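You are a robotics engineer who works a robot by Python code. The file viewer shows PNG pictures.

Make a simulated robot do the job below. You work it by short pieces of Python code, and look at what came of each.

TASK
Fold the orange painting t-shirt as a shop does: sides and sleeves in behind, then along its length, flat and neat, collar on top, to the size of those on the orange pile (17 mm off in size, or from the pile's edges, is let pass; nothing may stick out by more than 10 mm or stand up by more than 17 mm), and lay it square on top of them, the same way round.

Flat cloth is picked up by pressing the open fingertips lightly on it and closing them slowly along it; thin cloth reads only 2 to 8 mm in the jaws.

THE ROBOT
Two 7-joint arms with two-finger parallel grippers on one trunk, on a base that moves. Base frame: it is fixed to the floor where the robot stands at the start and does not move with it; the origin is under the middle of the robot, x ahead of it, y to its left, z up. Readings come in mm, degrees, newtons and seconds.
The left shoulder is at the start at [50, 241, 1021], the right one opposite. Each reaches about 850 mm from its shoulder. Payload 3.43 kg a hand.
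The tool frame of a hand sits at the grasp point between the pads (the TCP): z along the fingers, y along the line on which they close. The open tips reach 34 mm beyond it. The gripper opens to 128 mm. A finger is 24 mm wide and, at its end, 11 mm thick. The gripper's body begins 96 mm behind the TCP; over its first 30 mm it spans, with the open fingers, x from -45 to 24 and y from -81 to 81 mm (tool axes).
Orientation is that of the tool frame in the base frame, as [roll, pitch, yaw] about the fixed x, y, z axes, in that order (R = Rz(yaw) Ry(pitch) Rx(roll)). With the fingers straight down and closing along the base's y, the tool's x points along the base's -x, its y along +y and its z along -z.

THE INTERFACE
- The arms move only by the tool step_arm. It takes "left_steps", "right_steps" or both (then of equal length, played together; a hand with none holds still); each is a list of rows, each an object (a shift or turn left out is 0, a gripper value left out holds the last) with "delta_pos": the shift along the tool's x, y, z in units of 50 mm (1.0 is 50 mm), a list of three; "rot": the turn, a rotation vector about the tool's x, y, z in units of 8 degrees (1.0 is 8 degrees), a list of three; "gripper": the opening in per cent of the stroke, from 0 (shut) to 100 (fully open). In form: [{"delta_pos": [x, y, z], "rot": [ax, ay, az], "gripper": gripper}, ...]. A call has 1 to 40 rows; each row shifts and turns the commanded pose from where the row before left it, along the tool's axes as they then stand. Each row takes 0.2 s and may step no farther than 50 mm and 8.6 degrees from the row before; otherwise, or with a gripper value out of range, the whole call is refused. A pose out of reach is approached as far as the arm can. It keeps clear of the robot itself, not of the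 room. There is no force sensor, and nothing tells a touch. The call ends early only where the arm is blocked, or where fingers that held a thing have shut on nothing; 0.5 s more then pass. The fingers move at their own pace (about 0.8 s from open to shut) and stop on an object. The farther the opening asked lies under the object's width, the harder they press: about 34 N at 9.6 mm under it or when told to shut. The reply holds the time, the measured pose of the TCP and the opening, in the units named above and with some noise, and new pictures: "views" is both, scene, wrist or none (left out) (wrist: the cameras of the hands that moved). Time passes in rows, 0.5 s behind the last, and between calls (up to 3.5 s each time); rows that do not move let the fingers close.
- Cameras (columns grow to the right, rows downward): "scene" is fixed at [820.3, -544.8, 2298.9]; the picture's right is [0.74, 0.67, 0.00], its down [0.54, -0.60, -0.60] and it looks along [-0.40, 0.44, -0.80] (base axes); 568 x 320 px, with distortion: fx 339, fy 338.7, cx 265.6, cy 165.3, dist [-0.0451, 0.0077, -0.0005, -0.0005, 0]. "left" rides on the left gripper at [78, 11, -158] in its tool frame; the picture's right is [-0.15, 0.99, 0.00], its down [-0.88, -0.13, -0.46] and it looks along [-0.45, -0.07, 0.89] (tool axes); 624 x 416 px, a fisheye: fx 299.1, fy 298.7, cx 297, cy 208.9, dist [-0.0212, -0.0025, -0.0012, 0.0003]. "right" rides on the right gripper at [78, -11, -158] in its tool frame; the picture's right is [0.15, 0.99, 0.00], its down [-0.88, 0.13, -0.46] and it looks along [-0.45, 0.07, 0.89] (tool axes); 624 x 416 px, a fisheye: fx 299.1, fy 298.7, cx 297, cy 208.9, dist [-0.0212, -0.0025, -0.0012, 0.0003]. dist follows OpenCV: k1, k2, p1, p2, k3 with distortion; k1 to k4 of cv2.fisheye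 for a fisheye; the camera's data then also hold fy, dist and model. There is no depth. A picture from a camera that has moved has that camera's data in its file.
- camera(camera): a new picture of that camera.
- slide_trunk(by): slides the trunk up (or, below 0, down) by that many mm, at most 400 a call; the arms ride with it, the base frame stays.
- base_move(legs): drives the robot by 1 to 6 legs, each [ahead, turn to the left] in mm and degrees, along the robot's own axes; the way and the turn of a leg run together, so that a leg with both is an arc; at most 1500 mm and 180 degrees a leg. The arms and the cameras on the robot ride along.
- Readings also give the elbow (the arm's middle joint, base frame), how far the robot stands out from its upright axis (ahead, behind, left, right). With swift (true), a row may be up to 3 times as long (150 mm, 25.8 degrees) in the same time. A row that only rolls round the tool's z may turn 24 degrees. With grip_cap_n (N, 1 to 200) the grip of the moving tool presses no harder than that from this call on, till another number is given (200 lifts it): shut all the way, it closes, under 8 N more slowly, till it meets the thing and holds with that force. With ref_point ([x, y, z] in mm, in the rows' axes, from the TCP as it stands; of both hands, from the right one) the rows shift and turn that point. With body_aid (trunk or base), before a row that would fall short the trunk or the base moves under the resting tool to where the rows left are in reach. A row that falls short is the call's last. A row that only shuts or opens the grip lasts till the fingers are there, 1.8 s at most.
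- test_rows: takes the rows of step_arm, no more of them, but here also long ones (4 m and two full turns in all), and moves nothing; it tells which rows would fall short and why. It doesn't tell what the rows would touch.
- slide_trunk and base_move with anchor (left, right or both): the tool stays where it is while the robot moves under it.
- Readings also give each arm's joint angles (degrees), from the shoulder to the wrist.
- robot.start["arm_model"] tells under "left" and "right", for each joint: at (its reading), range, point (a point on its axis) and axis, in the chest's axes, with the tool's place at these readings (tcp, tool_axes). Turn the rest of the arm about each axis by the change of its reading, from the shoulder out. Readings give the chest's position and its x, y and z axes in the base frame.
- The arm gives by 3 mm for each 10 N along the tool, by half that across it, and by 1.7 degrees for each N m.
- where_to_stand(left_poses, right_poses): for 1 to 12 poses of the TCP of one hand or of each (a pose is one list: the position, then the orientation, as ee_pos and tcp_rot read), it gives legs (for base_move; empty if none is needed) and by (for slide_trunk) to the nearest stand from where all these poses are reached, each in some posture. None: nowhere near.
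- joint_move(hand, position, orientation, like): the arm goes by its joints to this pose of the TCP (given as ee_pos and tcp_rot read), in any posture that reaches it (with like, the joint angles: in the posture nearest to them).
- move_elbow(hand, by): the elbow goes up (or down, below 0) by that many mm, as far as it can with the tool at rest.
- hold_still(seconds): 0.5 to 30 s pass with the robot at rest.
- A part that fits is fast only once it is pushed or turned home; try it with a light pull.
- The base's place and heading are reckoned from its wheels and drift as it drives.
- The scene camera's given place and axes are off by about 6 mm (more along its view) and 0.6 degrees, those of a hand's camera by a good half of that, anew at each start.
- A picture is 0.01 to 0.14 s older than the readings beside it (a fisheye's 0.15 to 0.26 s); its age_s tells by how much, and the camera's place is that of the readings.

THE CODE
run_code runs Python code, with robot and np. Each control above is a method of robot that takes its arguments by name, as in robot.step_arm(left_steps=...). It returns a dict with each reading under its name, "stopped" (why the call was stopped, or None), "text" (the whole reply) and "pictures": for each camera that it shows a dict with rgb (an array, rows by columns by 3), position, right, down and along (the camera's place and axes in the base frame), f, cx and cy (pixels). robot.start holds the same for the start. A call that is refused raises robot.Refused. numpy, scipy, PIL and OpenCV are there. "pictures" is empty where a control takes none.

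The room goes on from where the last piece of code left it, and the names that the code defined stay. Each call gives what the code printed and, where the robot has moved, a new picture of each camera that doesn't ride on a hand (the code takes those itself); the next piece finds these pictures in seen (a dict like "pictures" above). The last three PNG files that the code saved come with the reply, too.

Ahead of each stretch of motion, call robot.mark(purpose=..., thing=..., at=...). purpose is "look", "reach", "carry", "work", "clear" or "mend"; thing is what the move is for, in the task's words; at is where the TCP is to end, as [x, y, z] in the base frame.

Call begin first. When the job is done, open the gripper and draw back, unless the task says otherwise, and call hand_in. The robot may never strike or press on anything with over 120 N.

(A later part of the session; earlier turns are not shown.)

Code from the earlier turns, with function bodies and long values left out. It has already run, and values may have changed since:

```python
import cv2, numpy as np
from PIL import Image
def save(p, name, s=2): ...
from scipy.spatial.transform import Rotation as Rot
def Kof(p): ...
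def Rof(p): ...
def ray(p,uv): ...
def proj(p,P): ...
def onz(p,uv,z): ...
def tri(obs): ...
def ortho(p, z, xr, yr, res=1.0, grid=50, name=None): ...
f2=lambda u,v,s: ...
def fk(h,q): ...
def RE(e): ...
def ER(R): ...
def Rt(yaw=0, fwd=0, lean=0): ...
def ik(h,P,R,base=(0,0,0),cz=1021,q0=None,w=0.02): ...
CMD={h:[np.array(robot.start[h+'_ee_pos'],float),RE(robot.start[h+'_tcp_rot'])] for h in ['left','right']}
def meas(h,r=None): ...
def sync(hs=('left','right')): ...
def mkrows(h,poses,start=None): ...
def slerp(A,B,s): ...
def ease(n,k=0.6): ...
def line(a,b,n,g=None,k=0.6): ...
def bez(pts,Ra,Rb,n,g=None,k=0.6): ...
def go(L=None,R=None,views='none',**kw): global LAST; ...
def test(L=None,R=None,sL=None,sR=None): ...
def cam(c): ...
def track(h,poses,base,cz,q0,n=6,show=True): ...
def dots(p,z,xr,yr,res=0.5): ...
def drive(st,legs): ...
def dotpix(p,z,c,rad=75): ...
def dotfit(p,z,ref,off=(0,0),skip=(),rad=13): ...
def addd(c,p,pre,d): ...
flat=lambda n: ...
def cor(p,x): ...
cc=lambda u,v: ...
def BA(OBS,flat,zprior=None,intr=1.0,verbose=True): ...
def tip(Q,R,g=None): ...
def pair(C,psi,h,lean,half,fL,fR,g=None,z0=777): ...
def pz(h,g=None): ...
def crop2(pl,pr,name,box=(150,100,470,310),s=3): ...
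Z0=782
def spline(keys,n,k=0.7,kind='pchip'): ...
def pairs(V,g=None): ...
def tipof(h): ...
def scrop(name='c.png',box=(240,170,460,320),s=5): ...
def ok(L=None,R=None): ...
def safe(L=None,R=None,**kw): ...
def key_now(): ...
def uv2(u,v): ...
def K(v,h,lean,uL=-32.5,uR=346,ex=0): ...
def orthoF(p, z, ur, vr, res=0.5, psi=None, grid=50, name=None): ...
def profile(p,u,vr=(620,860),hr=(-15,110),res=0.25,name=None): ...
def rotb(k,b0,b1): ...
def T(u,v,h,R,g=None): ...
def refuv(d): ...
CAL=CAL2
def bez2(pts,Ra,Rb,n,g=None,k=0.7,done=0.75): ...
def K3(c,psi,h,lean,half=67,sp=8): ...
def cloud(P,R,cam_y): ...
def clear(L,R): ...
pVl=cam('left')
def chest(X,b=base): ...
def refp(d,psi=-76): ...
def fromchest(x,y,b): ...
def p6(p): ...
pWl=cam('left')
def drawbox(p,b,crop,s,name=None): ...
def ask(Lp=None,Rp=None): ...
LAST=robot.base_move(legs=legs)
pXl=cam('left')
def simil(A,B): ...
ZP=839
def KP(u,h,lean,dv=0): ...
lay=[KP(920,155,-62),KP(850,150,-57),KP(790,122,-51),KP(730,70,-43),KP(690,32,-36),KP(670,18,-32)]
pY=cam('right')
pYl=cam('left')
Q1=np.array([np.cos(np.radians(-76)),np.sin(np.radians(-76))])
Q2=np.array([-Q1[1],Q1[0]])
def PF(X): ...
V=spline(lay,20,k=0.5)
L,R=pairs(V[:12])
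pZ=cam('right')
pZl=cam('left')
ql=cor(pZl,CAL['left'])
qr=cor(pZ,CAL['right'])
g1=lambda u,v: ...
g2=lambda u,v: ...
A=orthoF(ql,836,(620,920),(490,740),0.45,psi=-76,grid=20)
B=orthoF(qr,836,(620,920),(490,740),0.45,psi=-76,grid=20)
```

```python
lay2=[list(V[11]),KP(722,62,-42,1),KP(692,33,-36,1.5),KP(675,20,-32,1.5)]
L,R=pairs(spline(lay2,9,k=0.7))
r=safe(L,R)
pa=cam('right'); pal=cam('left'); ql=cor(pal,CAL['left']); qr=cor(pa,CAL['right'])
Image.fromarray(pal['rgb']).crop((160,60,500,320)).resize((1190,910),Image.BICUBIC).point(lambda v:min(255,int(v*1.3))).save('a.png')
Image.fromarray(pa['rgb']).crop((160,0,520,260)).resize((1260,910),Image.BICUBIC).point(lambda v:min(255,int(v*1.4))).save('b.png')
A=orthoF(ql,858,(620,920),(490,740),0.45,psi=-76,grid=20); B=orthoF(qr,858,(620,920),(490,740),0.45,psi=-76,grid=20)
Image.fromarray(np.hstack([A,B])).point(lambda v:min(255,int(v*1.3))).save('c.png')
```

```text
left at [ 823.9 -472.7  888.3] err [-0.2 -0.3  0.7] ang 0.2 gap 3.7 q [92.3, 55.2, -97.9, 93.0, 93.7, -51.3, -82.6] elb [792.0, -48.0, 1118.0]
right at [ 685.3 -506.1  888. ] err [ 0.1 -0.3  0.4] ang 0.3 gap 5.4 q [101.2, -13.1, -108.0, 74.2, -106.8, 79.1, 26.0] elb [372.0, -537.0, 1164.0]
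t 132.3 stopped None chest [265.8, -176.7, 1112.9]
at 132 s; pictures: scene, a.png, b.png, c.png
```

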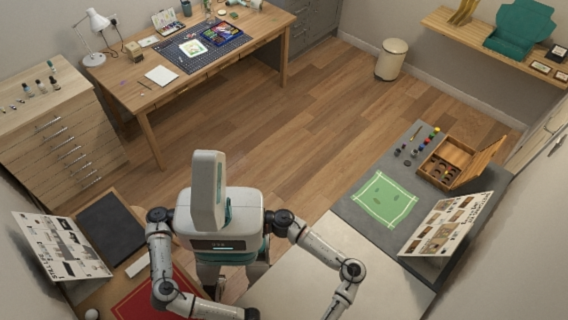

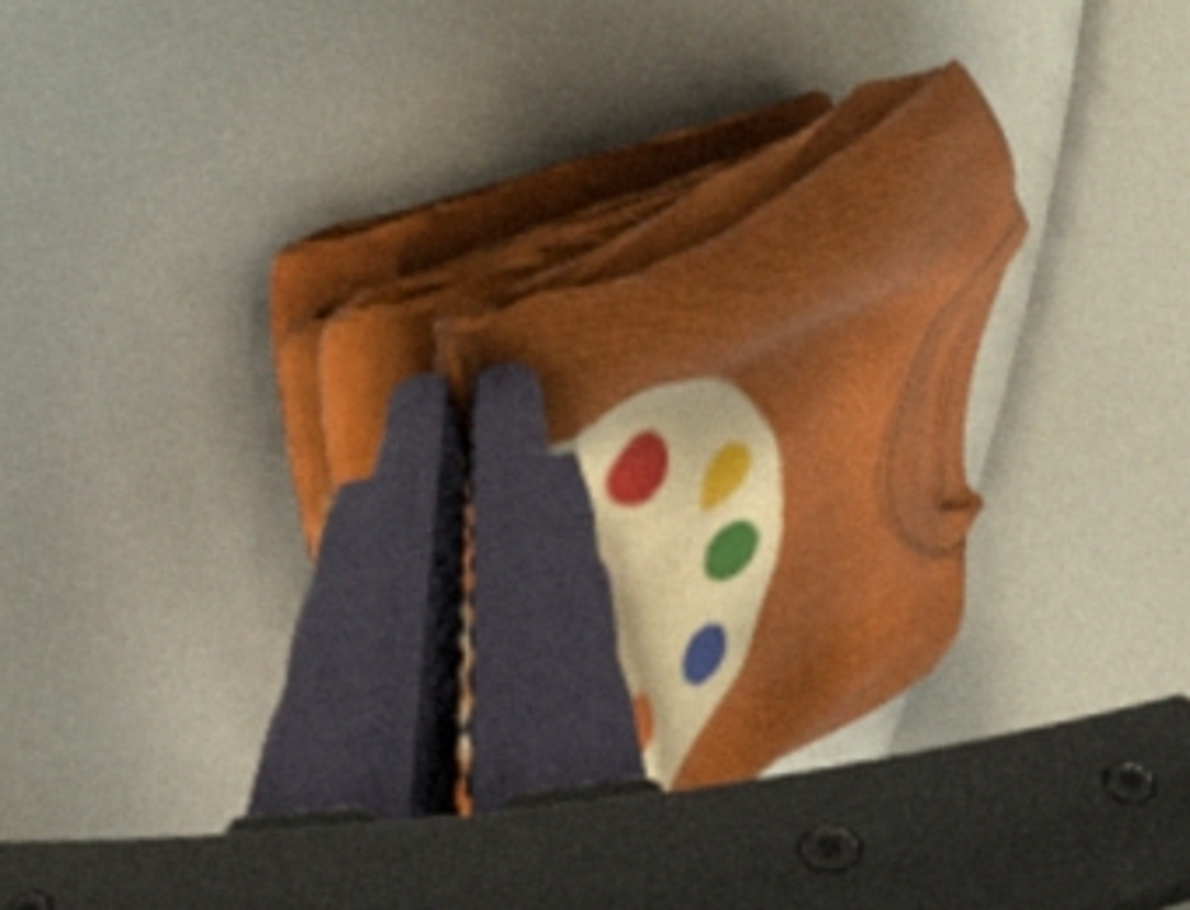

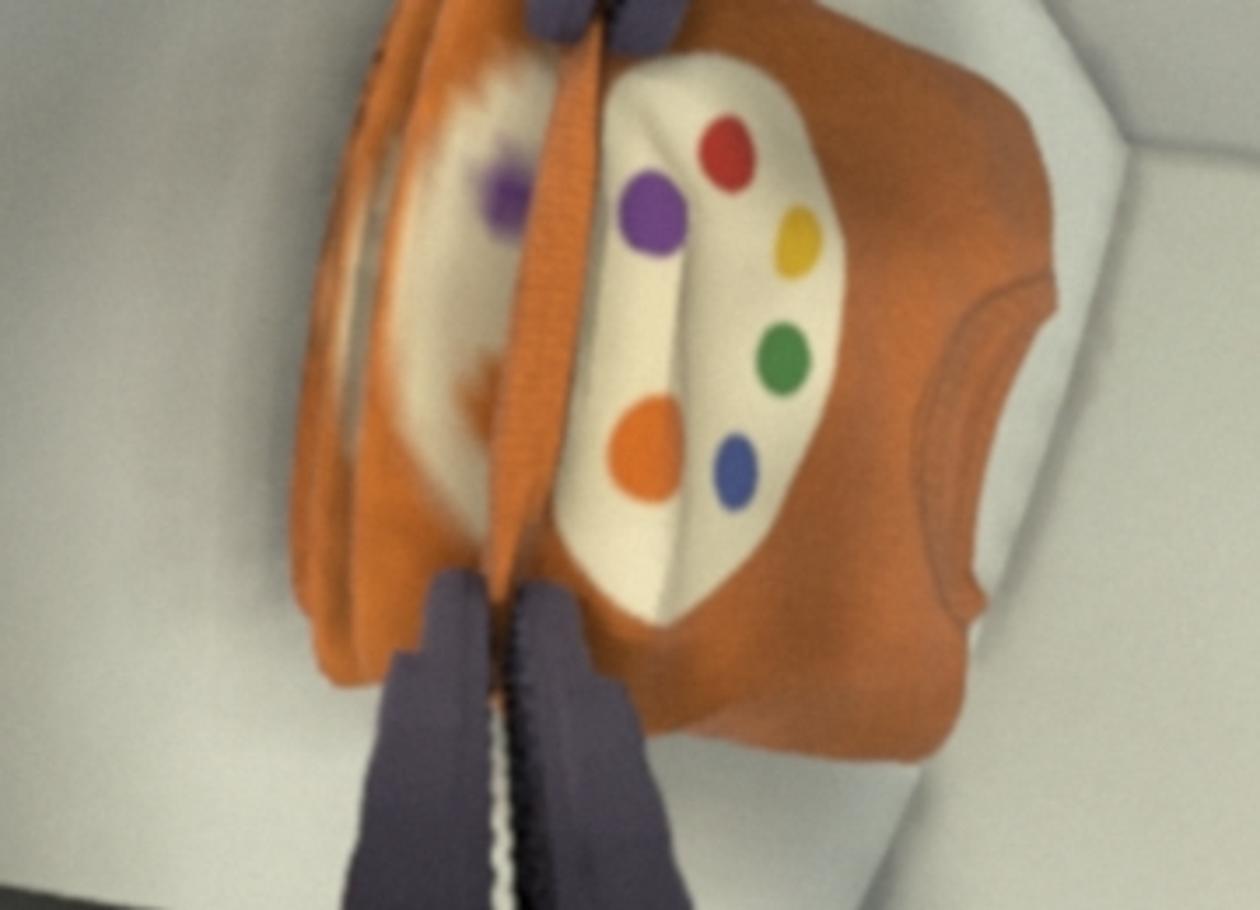

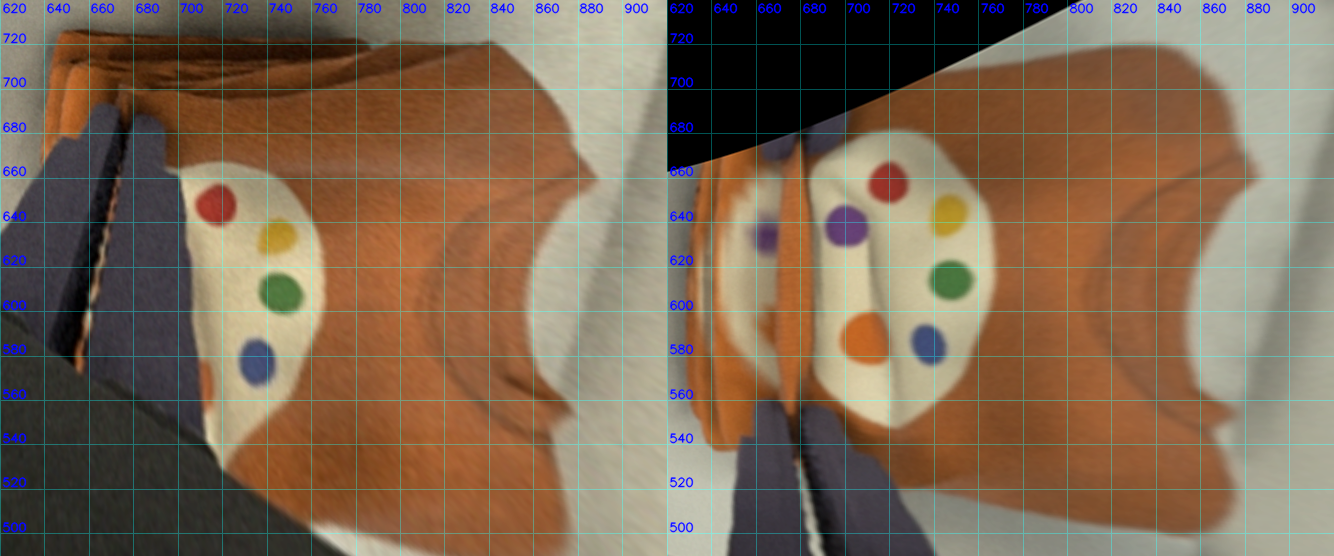

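```python
pa=cam('right'); pal=cam('left'); ql=cor(pal,CAL['left']); qr=cor(pa,CAL['right'])
print(PF(ql['position']),PF(qr['position']))
g1=lambda u,v:((u+.5)/3.5-.5+160,(v+.5)/3.5-.5+60); g2=lambda u,v:((u+.5)/3.5-.5+160,(v+.5)/3.5-.5)
for k,a,b in [('r',(638,468),(727,153)),('y',(725,474),(797,242)),('g',(730,549),(783,358)),('b',(704,654),(736,471)),('tip far',(1028,226),(1057,312)),('tip near',(984,505),(987,603)),('near shoulder',(945,660),(935,755)),('far shoulder',(955,62),(990,82)),('neck',(878,455),(912,460))]:
    X,e=tri([(ql,g1(*a)),(qr,g2(*b))]); print(k,PF(X),e)
for z in (835,850,865,880): print(z,'near edge R',[PF(x)[:2] for x in onz(qr,[g2(690,731),g2(800,752),g2(915,762)],z)],'L',[PF(x)[:2] for x in onz(ql,[g1(770,770),g1(930,680)],z)],'far edge R',[PF(x)[:2] for x in onz(qr,[g2(825,2),g2(980,78)],z)],'L',[PF(x)[:2] for x in onz(ql,[g1(955,62),g1(860,85),g1(700,240)],z)])
save(pal,'a.png'); save(pa,'b.png')
```

```text
[ 595.7  782.4 1015.7] [ 557.6  599.8 1024.8]
r [711.3 655.1 865.9] [array([0.2, 0. ]), array([-0.2, -0. ])]
y [736.7 641.1 866.3] [array([0., 0.]), array([-0., -0.])]
g [741.4 613.9 862.8] [array([0.2, 0. ]), array([-0.3, -0.1])]
b [729.7 586.  865. ] [array([0.2, 0. ]), array([-0.3, -0.1])]
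tip far [889.2 659.5 856.9] [array([-0.4, -0.1]), array([0.4, 0.1])]
tip near [877.7 554.3 857.4] [array([-0.6, -0.1]), array([0.6, 0.2])]
near shoulder [845.2 507.1 870.3] [array([-0.7, -0.2]), array([0.8, 0.3])]
far shoulder [833.6 722.3 857.7] [array([-4.5, -0.4]), array([3.8, 0.9])]
neck [824.4 596.1 847.3] [array([0.9, 0.2]), array([-0.9, -0.3])]
835 near edge R [array([764.2, 509.1]), array([818.2, 497.2]), array([893.9, 485.3])] L [array([790.2, 460. ]), array([897.7, 432.7])] far edge R [array([771.8, 724.5]), array([855.2, 734.8])] L [array([877.1, 711.9]), array([827.1, 712.4]), array([761.2, 684.5])]
850 near edge R [array([747.8, 516.2]), array([797.6, 505.3]), array([867.3, 494.4])] L [array([774.1, 486.8]), array([872.6, 461.7])] far edge R [array([754.9, 714.6]), array([831.7, 724.1])] L [array([853.7, 717.8]), array([807.9, 718.2]), array([747.5, 692.6])]
865 near edge R [array([731.5, 523.4]), array([777. , 513.4]), array([840.8, 503.4])] L [array([757.9, 513.5]), array([847.6, 490.7])] far edge R [array([738. , 704.8]), array([808.2, 713.4])] L [array([830.4, 723.7]), array([788.7, 724. ]), array([733.8, 700.8])]
880 near edge R [array([715.2, 530.6]), array([756.4, 521.5]), array([814.2, 512.5])] L [array([741.8, 540.3]), array([822.5, 519.8])] far edge R [array([721.1, 694.9]), array([784.7, 702.8])] L [array([807. , 729.5]), array([769.5, 729.8]), array([720. , 708.9])]
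at 132 s; pictures: a.png, b.png
```

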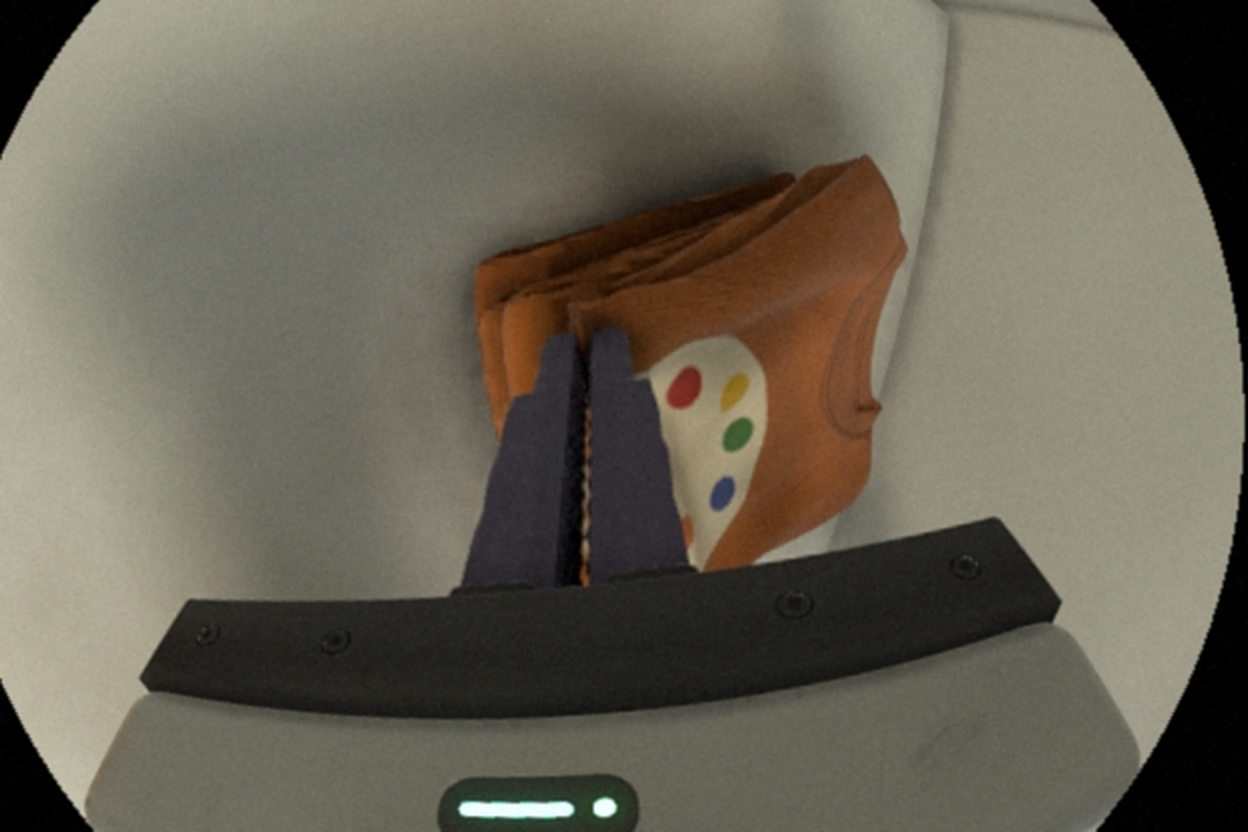

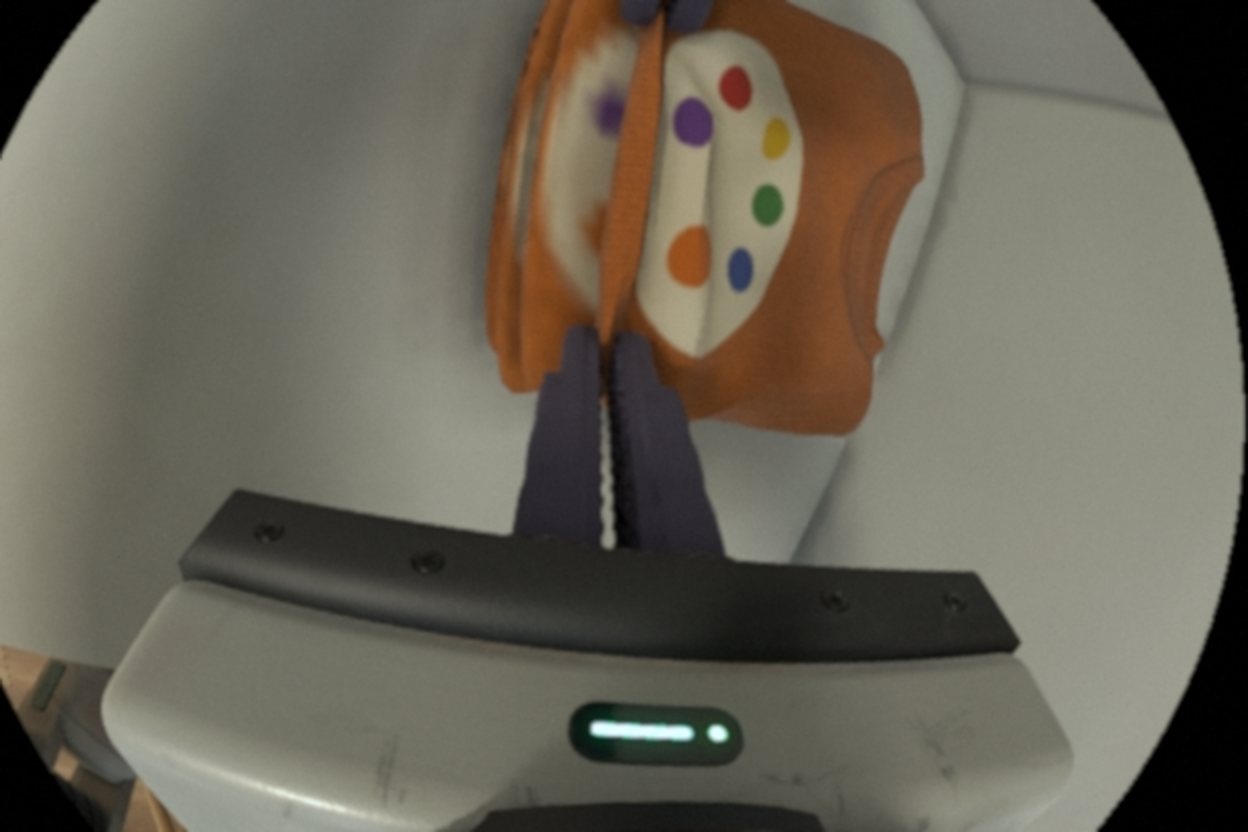

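```python
def handframe(p):
    # fingertip point and tool axes from the left camera's told pose
    Rc=Rof(p); M=np.array([[-0.146,0.989,0.0],[-0.881,-0.130,-0.455],[-0.450,-0.067,0.891]]).T
    u,s,vt=np.linalg.svd(M); Rtool=Rc@(u@vt).T
    return p['position']-Rtool@np.array([78,11,-158])+34*Rtool[:,2],Rtool
ims=[]
for nm,p in [('V',pVl),('W',pWl),('X',pXl),('Y',pYl)]:
    Q,Rtl=handframe(p); y=Rtl[:,1].copy(); y[2]=0; y/=np.linalg.norm(y); d=np.array([-y[1],y[0],0]);
    if d@Rtl[:,0]<0: d=-d
    q=cor(p,CAL['left']); c=Q-66.6*d
    # plan view at the height of the hanging ends
    A,O=np.meshgrid(np.arange(-110,140,0.6),np.arange(90,-90,-0.6))
    X=c+A[...,None]*d+O[...,None]*y; X[...,2]=Q[2]-185
    uv=proj(q,X.reshape(-1,3)).astype(np.float32)
    im=np.ascontiguousarray(cv2.remap(p['rgb'],uv[:,0].reshape(A.shape),uv[:,1].reshape(A.shape),cv2.INTER_CUBIC))
    im=np.clip(im*1.3,0,255).astype(np.uint8)
    for a in (-86,0,86,106): cv2.line(im,(int((a+110)/.6),0),(int((a+110)/.6),300),(0,255,255),1)
    cv2.putText(im,nm,(5,20),0,0.7,(0,0,255),2); ims.append(im)
Image.fromarray(np.vstack([np.hstack(ims[:2]),np.hstack(ims[2:])])).resize((1251,900),Image.BICUBIC).save('a.png')
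import shutil, os
print(os.cpu_count())
```

```text
2
at 132 s; pictures: a.png
```

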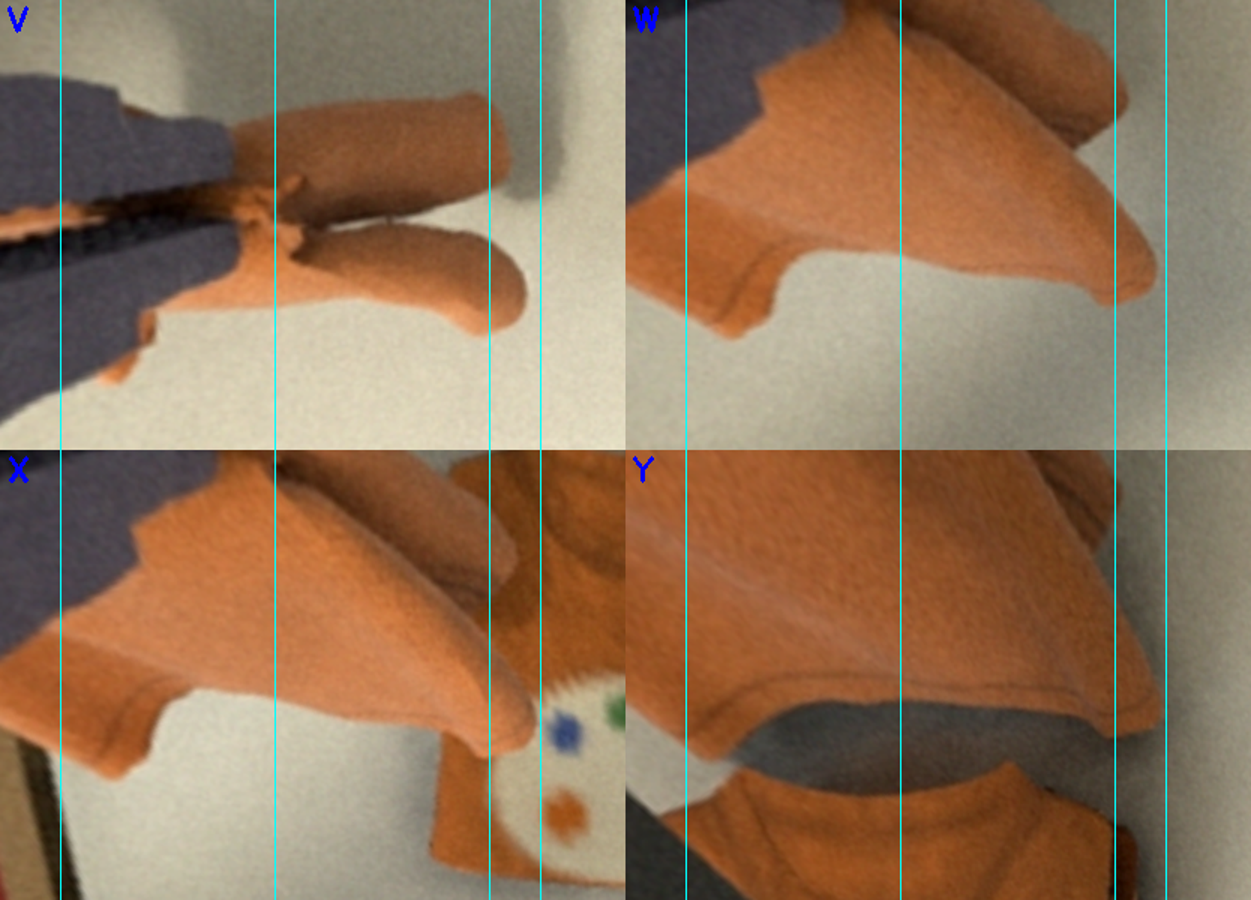

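```python
kf=KP(666,17,-30,1.5); kf[2]+=1.2
L,R=pairs(spline([lay2[-1],kf],3))
r=safe(L,R)
robot.mark(purpose='clear',thing='folded orange t-shirt on the pile',at=[680,-480,960])
L0,R0_=pairs([kf],g=26)
k1=KP(652,38,-30,1.5); k1[2]+=1.2
k2=KP(648,85,-27,1.5); k2[5]+=6
k3=KP(690,165,-22,1.5); k3[5]+=20
L,R=pairs(spline([kf,k1,k2,k3],11,k=0.8),g=60)
L[0]=L[0][:2]+(26,); R[0]=R[0][:2]+(26,); L[1]=L[1][:2]+(30,); R[1]=R[1][:2]+(30,); L[2]=L[2][:2]+(34,); R[2]=R[2][:2]+(34,)
r=safe(L0+L,R0_+R)
pb=cam('right'); pbl=cam('left'); ql=cor(pbl,CAL['left']); qr=cor(pb,CAL['right'])
save(pbl,'a.png'); save(pb,'b.png')
A=orthoF(ql,858,(620,920),(470,750),0.45,psi=-76,grid=20); B=orthoF(qr,858,(620,920),(470,750),0.45,psi=-76,grid=20)
Image.fromarray(np.hstack([A,B])).point(lambda v:min(255,int(v*1.3))).save('c.png')
print(PF(ql['position']),PF(qr['position']))
```

```text
left at [ 821.3 -463.7  885.8] err [-0.2 -0.4  0.6] ang 0.1 gap 4.1 q [92.7, 55.8, -98.2, 94.2, 93.2, -53.0, -80.3] elb [792.0, -45.0, 1119.0]
right at [ 683.4 -500.   886.3] err [ 0.1 -0.4  1.1] ang 0.2 gap 5.4 q [100.9, -12.3, -107.1, 75.0, -105.9, 78.5, 24.7] elb [370.0, -541.0, 1164.0]
t 133.4 stopped None chest [265.7, -176.8, 1112.9]
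left at [ 847.2 -487.5 1035.2] err [-1.1 -0.1 -0. ] ang 0.3 gap 59.8 q [106.6, 41.7, -91.7, 69.6, 105.7, -81.0, -89.3] elb [780.0, -114.0, 1182.0]
right at [ 670.8 -529.9 1035.2] err [ 0.3  0.2 -0. ] ang 0.3 gap 60.5 q [111.7, -5.6, -92.8, 67.9, -91.4, 89.4, 8.2] elb [337.0, -556.0, 1225.0]
t 136.8 stopped None chest [265.9, -176.8, 1112.5]
[ 638.5  801.2 1171.7] [ 601.4  579.9 1186.7]
at 137 s; pictures: scene, a.png, b.png, c.png
```

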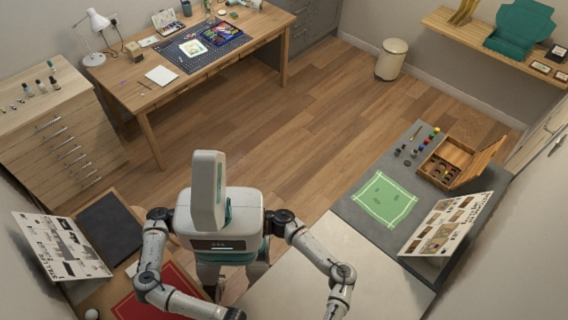

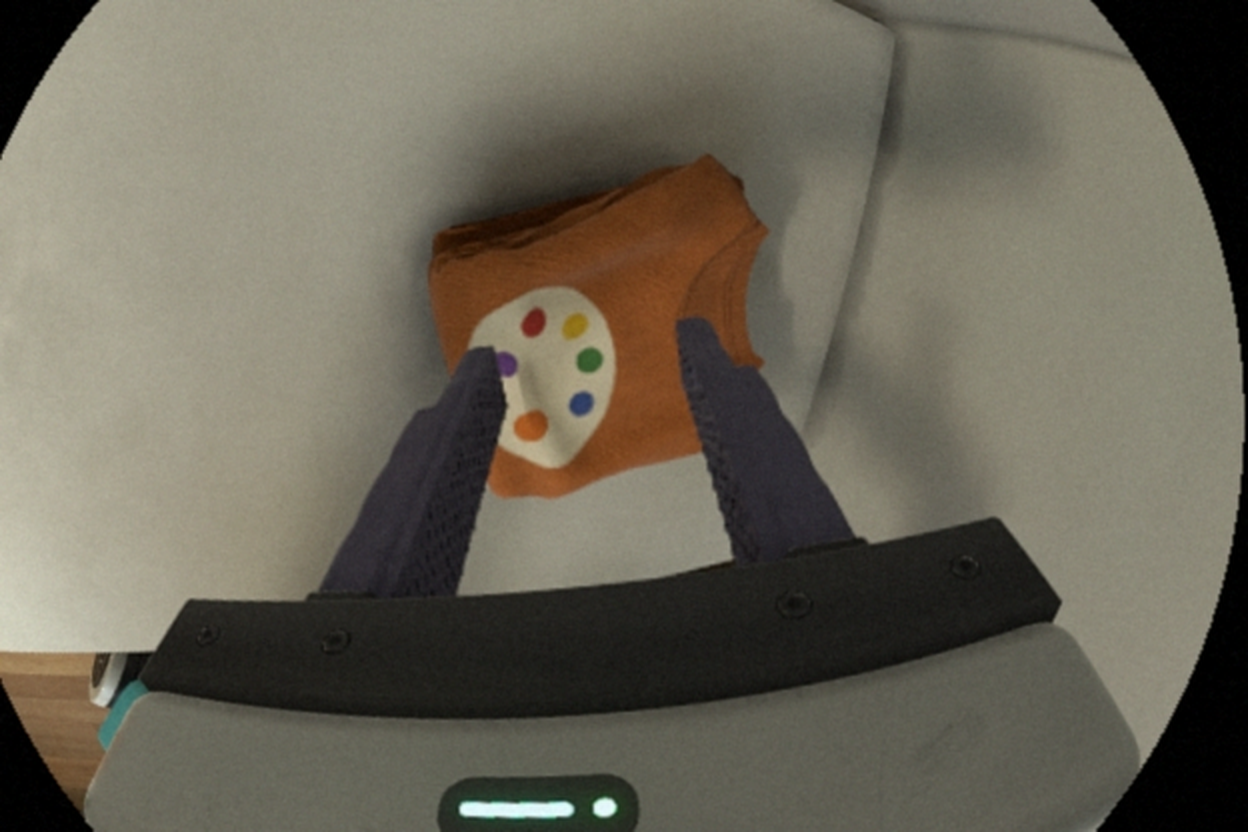

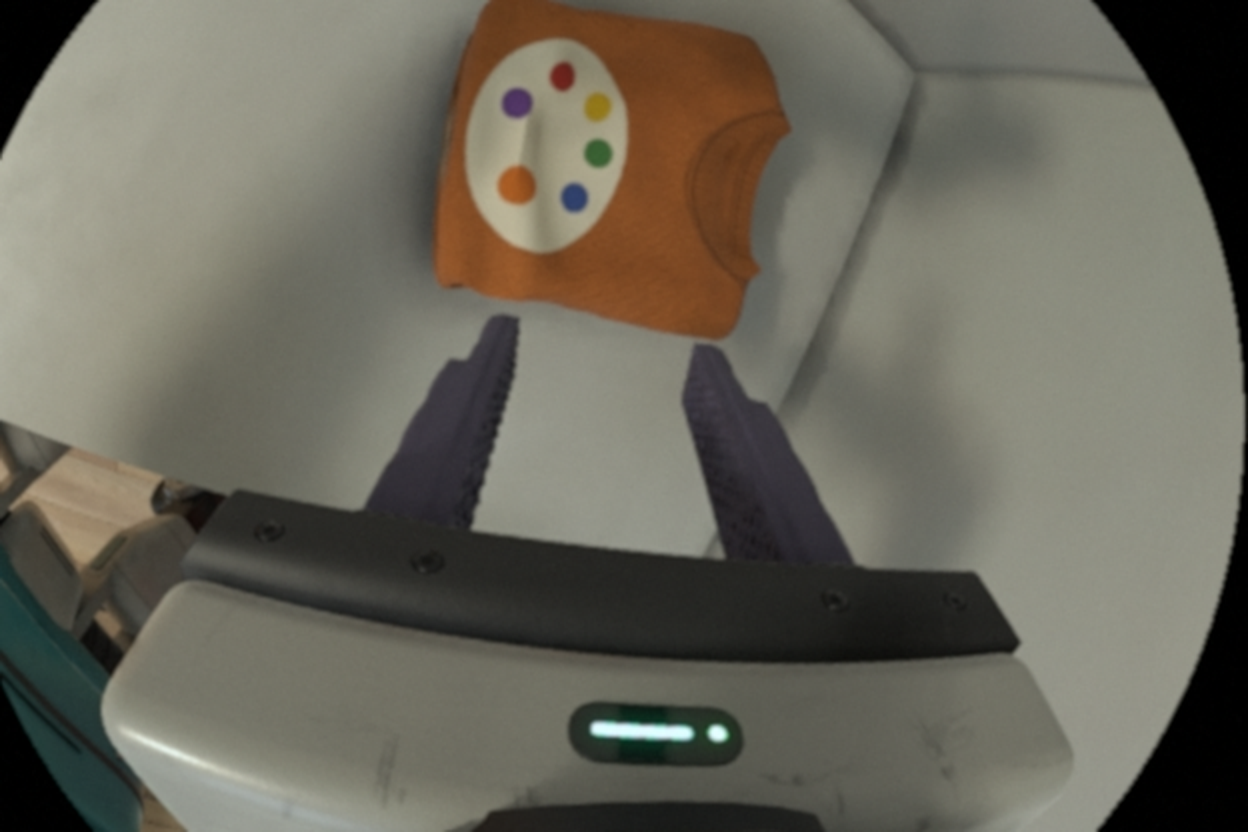

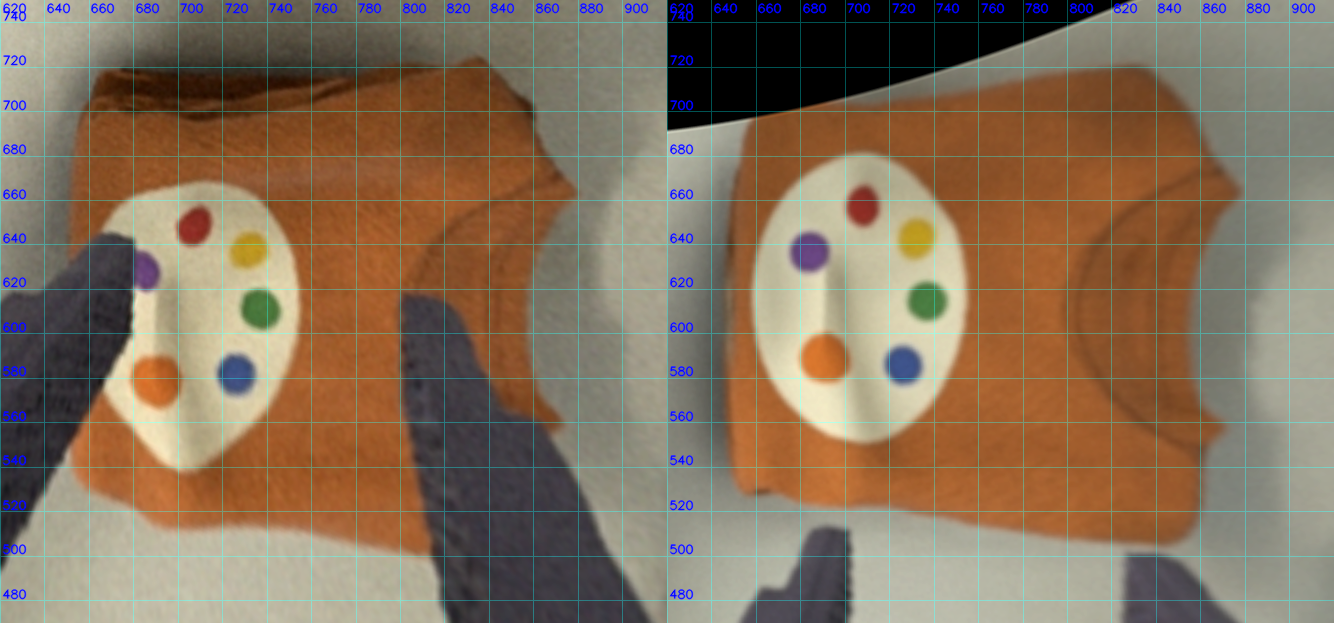

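```python
pb=cam('right'); pbl=cam('left'); ql=cor(pbl,CAL['left']); qr=cor(pb,CAL['right'])
for k,a,b in [('r',(534,322),(563,76)),('y',(574,325),(597,106)),('g',(589,359),(598,153)),('b',(581,403),(574,198)),('o',(531,426),(516,185)),('p',(505,364),(517,102)),('tip far',(768,231),(791,128)),('tip near',(764,364),(760,270)),('far sh',(708,156),(750,38)),('pal near',(551,467),(541,252)),('pal far',(558,287),(558,38))]:
    X,e=tri([(ql,f2(*a,2)),(qr,f2(*b,2))]); print(k,PF(X),e)
def avg(c,n=6):
    ps=[cam(c) for i in range(n)]; p=dict(ps[0]); p['rgb']=np.mean([q['rgb'] for q in ps],0).astype(np.uint8); return p
pbl=avg('left'); pb=avg('right')
def zoom(p,box,s,gain=1.5,gamma=0.8):
    im=np.array(Image.fromarray(p['rgb']).crop(box).resize((int((box[2]-box[0])*s),int((box[3]-box[1])*s)),Image.BICUBIC))/255.
    return (np.clip((im*gain)**gamma,0,1)*255).astype(np.uint8)
Image.fromarray(zoom(pbl,(205,65,395,185),7)).save('a.png')
Image.fromarray(zoom(pb,(205,0,405,180),6)).save('b.png')
```

```text
r [704.7 654.6 870.2] [array([-0.3,  0. ]), array([0.3, 0.1])]
y [729.3 641.8 865. ] [array([-0.2,  0. ]), array([0.2, 0. ])]
g [735.6 614.2 861.8] [array([-0.2,  0. ]), array([0.2, 0. ])]
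b [724.7 585.3 862.5] [array([-0.2,  0. ]), array([0.2, 0. ])]
o [687.5 588.4 871.3] [array([-0.5,  0. ]), array([0.5, 0.1])]
p [682.  634.9 869.9] [array([-0.8,  0.1]), array([0.8, 0.2])]
tip far [876.7 664.3 860.6] [array([-0.3, -0. ]), array([0.3, 0.1])]
tip near [872.7 557.6 857.4] [array([-0.5, -0.1]), array([0.6, 0.2])]
far sh [837.  722.1 853.6] [array([-1., -0.]), array([0.9, 0.2])]
pal near [698.2 554.3 877.5] [array([ 4.4, -0.1]), array([-5. , -1.5])]
pal far [708.5 675.5 877. ] [array([-11. ,   1.8]), array([10.9,  1.8])]
at 137 s; pictures: a.png, b.png
```

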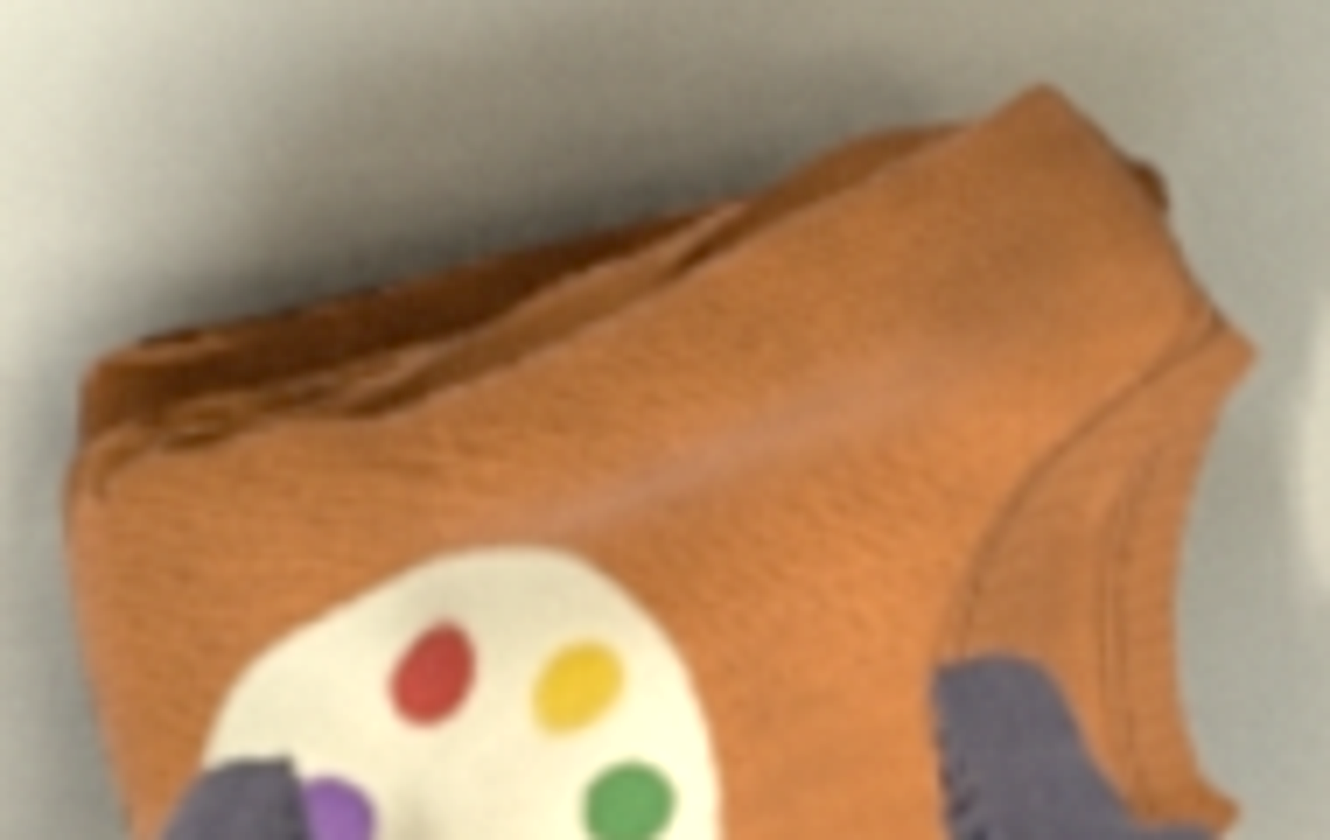

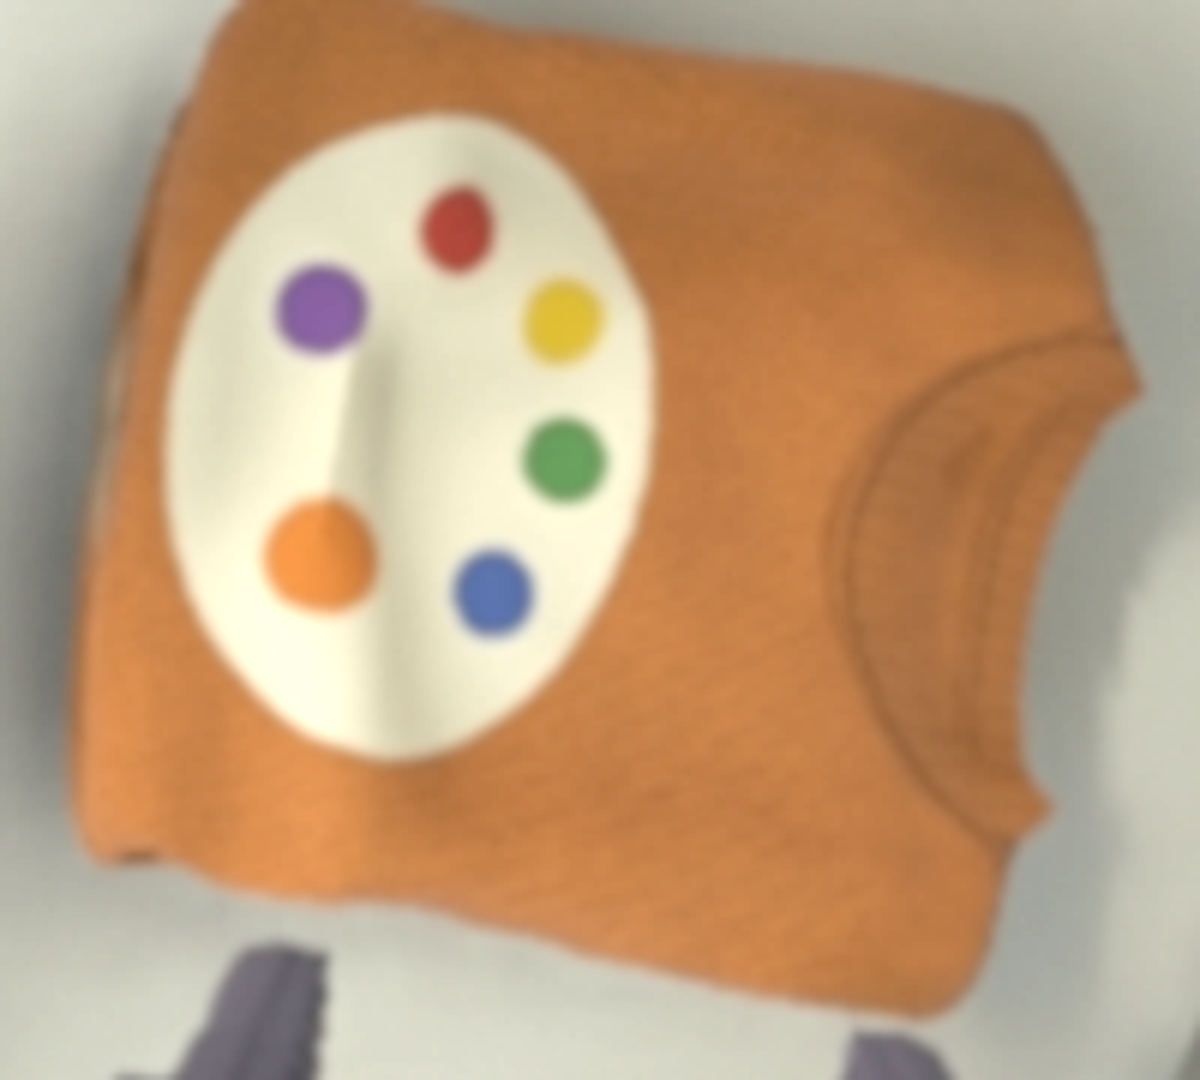

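```python
base=(265.9,-176.8,-49.64)
MP=np.array([[Q1[0],Q2[0],0],[Q1[1],Q2[1],0],[0,0,1.]])
def PP(Q,az,tilt,sgn,g=None,lift=0,roll=0):
    # fingertip point Q in the pile's frame; tool axis by azimuth and tilt; closing axis square to the side fold
    a,t=np.radians(az),np.radians(tilt)
    z=np.array([np.sin(t)*np.cos(a),np.sin(t)*np.sin(a),-np.cos(t)])
    y=np.cross(z,[1,0,0]); y=sgn*y/np.linalg.norm(y); x=np.cross(y,z)
    R=np.array([x,y,z]).T@Rot.from_euler('z',roll,degrees=True).as_matrix()
    R=Rot.from_euler('y',-lift,degrees=True).as_matrix()@R
    return tip(MP@np.array(Q,float),MP@R,g)
for h,az,tilt,seqQ in [('right',50,50,[(800,470,930),(835,526,856),(780,545,975),(685,562,1012),(835,562,858)]),('left',-12,45,[(790,715,930),(822,701,857),(772,690,965),(683,678,1000),(822,678,858)])]:
    for sgn in (1,-1):
        ps=[tuple(CMD[h])]+[PP(Q,az,tilt,sgn,lift=l)[:2] for Q,l in zip(seqQ,(0,0,22,38,0))]
        print(h,sgn,'x axis',MP.T@ps[2][1][:,0],'y',MP.T@ps[2][1][:,1])
        o=track(h,ps,base,1112.5,LAST[h+'_joint angles'],n=6,show=False)
        for q,e,pts in o[1:]: print('  ',q,round(e,1),pts[3])
ql=cor(pbl,CAL['left'])
for z in (825,835,845): print(z,[PF(x)[:2] for x in onz(ql,[((u+.5)/7-.5+205,(v+.5)/7-.5+65) for u,v in [(500,315),(750,200),(870,135),(965,125),(1150,168)]],z)])
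```

```text
right 1 x axis [ 0.9 -0.3  0.4] y [ 0.  -0.7 -0.7]
   [  84.    31.5  -84.4  105.1 -135.2   63.   120.1] 0.0 [ 181.2 -673.2 1085.6]
   [  77.7   20.9  -87.9   85.6 -140.8   52.3  117.8] 0.0 [ 232.4 -651.5 1049.9]
   [  85.4   15.   -89.8  100.9 -159.2   73.7  125.9] 0.0 [ 264.5 -642.  1088.3]
   [ 101.4   -1.5 -107.4  107.2 -161.    90.9  143.5] 0.0 [ 332.4 -585.5 1167.6]
   [  88.9   13.  -103.6   77.3 -133.6   44.1  126.7] 0.0 [ 274.1 -637.3 1102. ]
right -1 x axis [-0.9  0.3 -0.4] y [-0.   0.7  0.7]
   [ 107.7   28.2 -113.2  105.1 -129.4   47.   -42.2] 0.0 [ 190.4 -661.9 1190.9]
   [  96.7   17.2 -114.8   85.6 -134.4   39.4  -42.7] 0.0 [ 252.2 -648.2 1139.4]
   [ 106.3   11.  -112.6  100.9 -149.4   64.4  -33.5] 0.0 [ 276.1 -624.3 1191.6]
   [ 109.    -4.3 -113.3  107.2 -155.1   87.8  -28.6] 0.0 [ 336.3 -567.6 1205.4]
   [  95.1   11.  -113.1   77.3 -130.5   39.2  -46.6] 0.0 [ 282.2 -631.8 1132.2]
left 1 x axis [0.7 0.1 0.7] y [ 0.  -1.   0.2]
   [  87.2   44.   -83.7   75.3   90.   -48.6 -169. ] 19.7 [ 788.4 -109.1 1102.9]
   [  83.9   37.3  -91.6   68.4   90.   -38.1 -169. ] 22.9 [ 779.6 -143.3 1084.4]
   [  87.4   56.9  -93.7   92.5   87.7  -17.6 -167.5] 0.0 [ 791.9  -39.3 1102.9]
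   [  52.5   74.1  -61.7  113.4   48.5   -4.6 -141. ] 0.0 [ 761.6   65.3 1058.2]
   [  83.5   36.4  -90.7   69.1   90.   -38.8 -169. ] 12.0 [ 778.1 -148.  1082.5]
left -1 x axis [-0.7 -0.1 -0.7] y [-0.   1.  -0.2]
   [ 95.1  42.5 -97.4  69.2 107.1 -43.9  -0.6] 0.0 [ 786.7 -116.6 1131.5]
   [ 86.9  34.9 -97.5  60.3 107.5 -37.4  -4.7] 0.0 [ 776.5 -156.2 1095.5]
   [ 91.5  56.6 -99.3  92.5  89.6 -15.3  12.8] 0.0 [ 792.1  -40.7 1114.2]
   [ 53.2  74.2 -62.5 113.4  46.5  -4.5  41.2] 0.0 [ 761.8   65.3 1059.2]
   [ 78.1  35.  -80.4  65.1  89.1 -44.    3.8] 0.0 [ 773.8 -152.2 1061. ]
825 [array([740.6, 696.4]), array([791.3, 705.8]), array([817.4, 713.1]), array([837.9, 711.2]), array([880.1, 694.8])]
835 [array([737.6, 699.4]), array([786.9, 708.5]), array([812.2, 715.6]), array([832.2, 713.8]), array([873.1, 697.9])]
845 [array([734.7, 702.5]), array([782.5, 711.3]), array([807.1, 718.2]), array([826.4, 716.4]), array([866.2, 700.9])]
at 137 s; pictures: none, as the robot has not moved
```

```python
import inspect
print(CMD); print(MP); print(CAL)
pl=cam('left'); pr=cam('right')
save(pl,'l.png',2); save(pr,'r.png',2)
```

```text
{'left': [array([ 848.3, -487.4, 1035.2]), array([[ 1. ,  0.2, -0. ],
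       [ 0.2, -0.9, -0.4],
       [-0.1,  0.4, -0.9]])], 'right': [array([ 670.5, -530.1, 1035.2]), array([[ 1. ,  0.2,  0.2],
       [ 0.3, -0.9, -0.3],
       [ 0.1,  0.4, -0.9]])]}
[[ 0.2  1.   0. ]
 [-1.   0.2  0. ]
 [ 0.   0.   1. ]]
{'scene': array([-0.3,  0.2, -0. ,  0.5,  2. , -8.3, -0.5, -0.1, -0. , -0.1]), 'left': array([-0.3, -0. ,  0.1,  1.8, -1.9,  4.9,  0.4, -0.4, -2.6, -0.3]), 'right': array([-0.6, -0.2, -0.2, -0.6, -0.9, -1.9, -0.8,  2. , -1.4, -0.6])}
at 137 s; pictures: l.png, r.png
```

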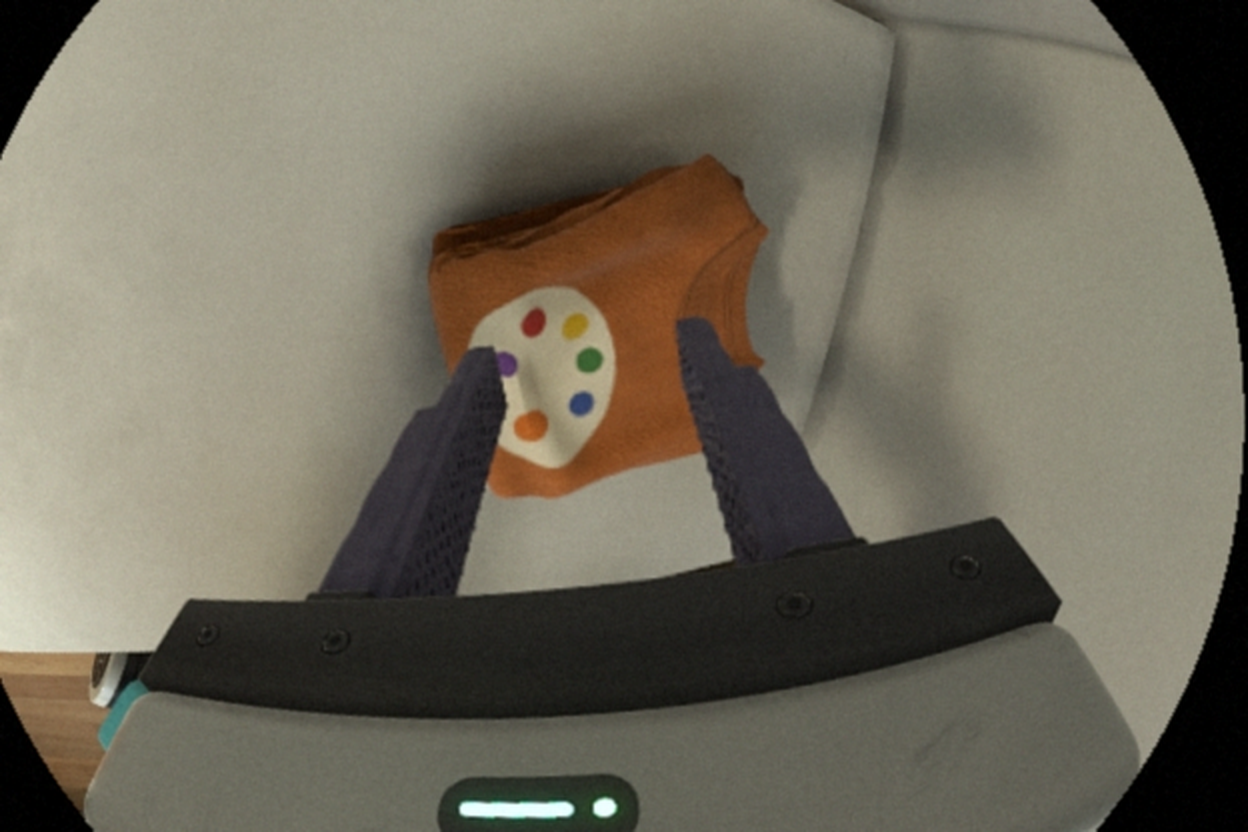

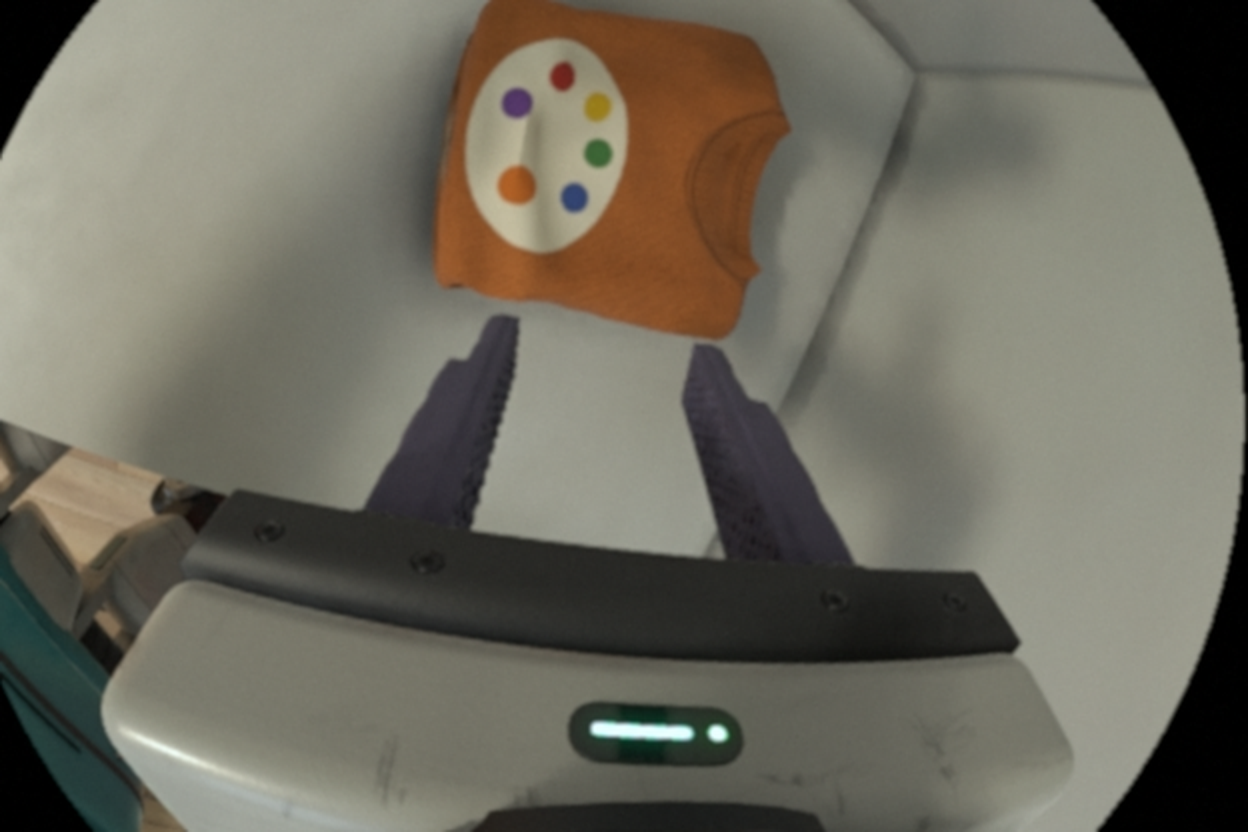

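```python
pl=cor(avg('left',8),CAL['left']); pr=cor(avg('right',8),CAL['right'])
Image.fromarray(zoom(pl,(200,60,400,260),6)).save('l.png')
Image.fromarray(zoom(pr,(205,0,405,180),6)).save('r.png')
a=orthoF(pl,858,(620,910),(480,760),0.3,psi=-76,grid=25); b=orthoF(pr,858,(620,910),(480,760),0.3,psi=-76,grid=25)
Image.fromarray(np.hstack([a,b])).save('o.png')
print(PF(pl['position']),PF(pr['position']))
```

```text
[ 638.5  801.2 1171.7] [ 601.4  579.9 1186.7]
at 137 s; pictures: l.png, r.png, o.png
```

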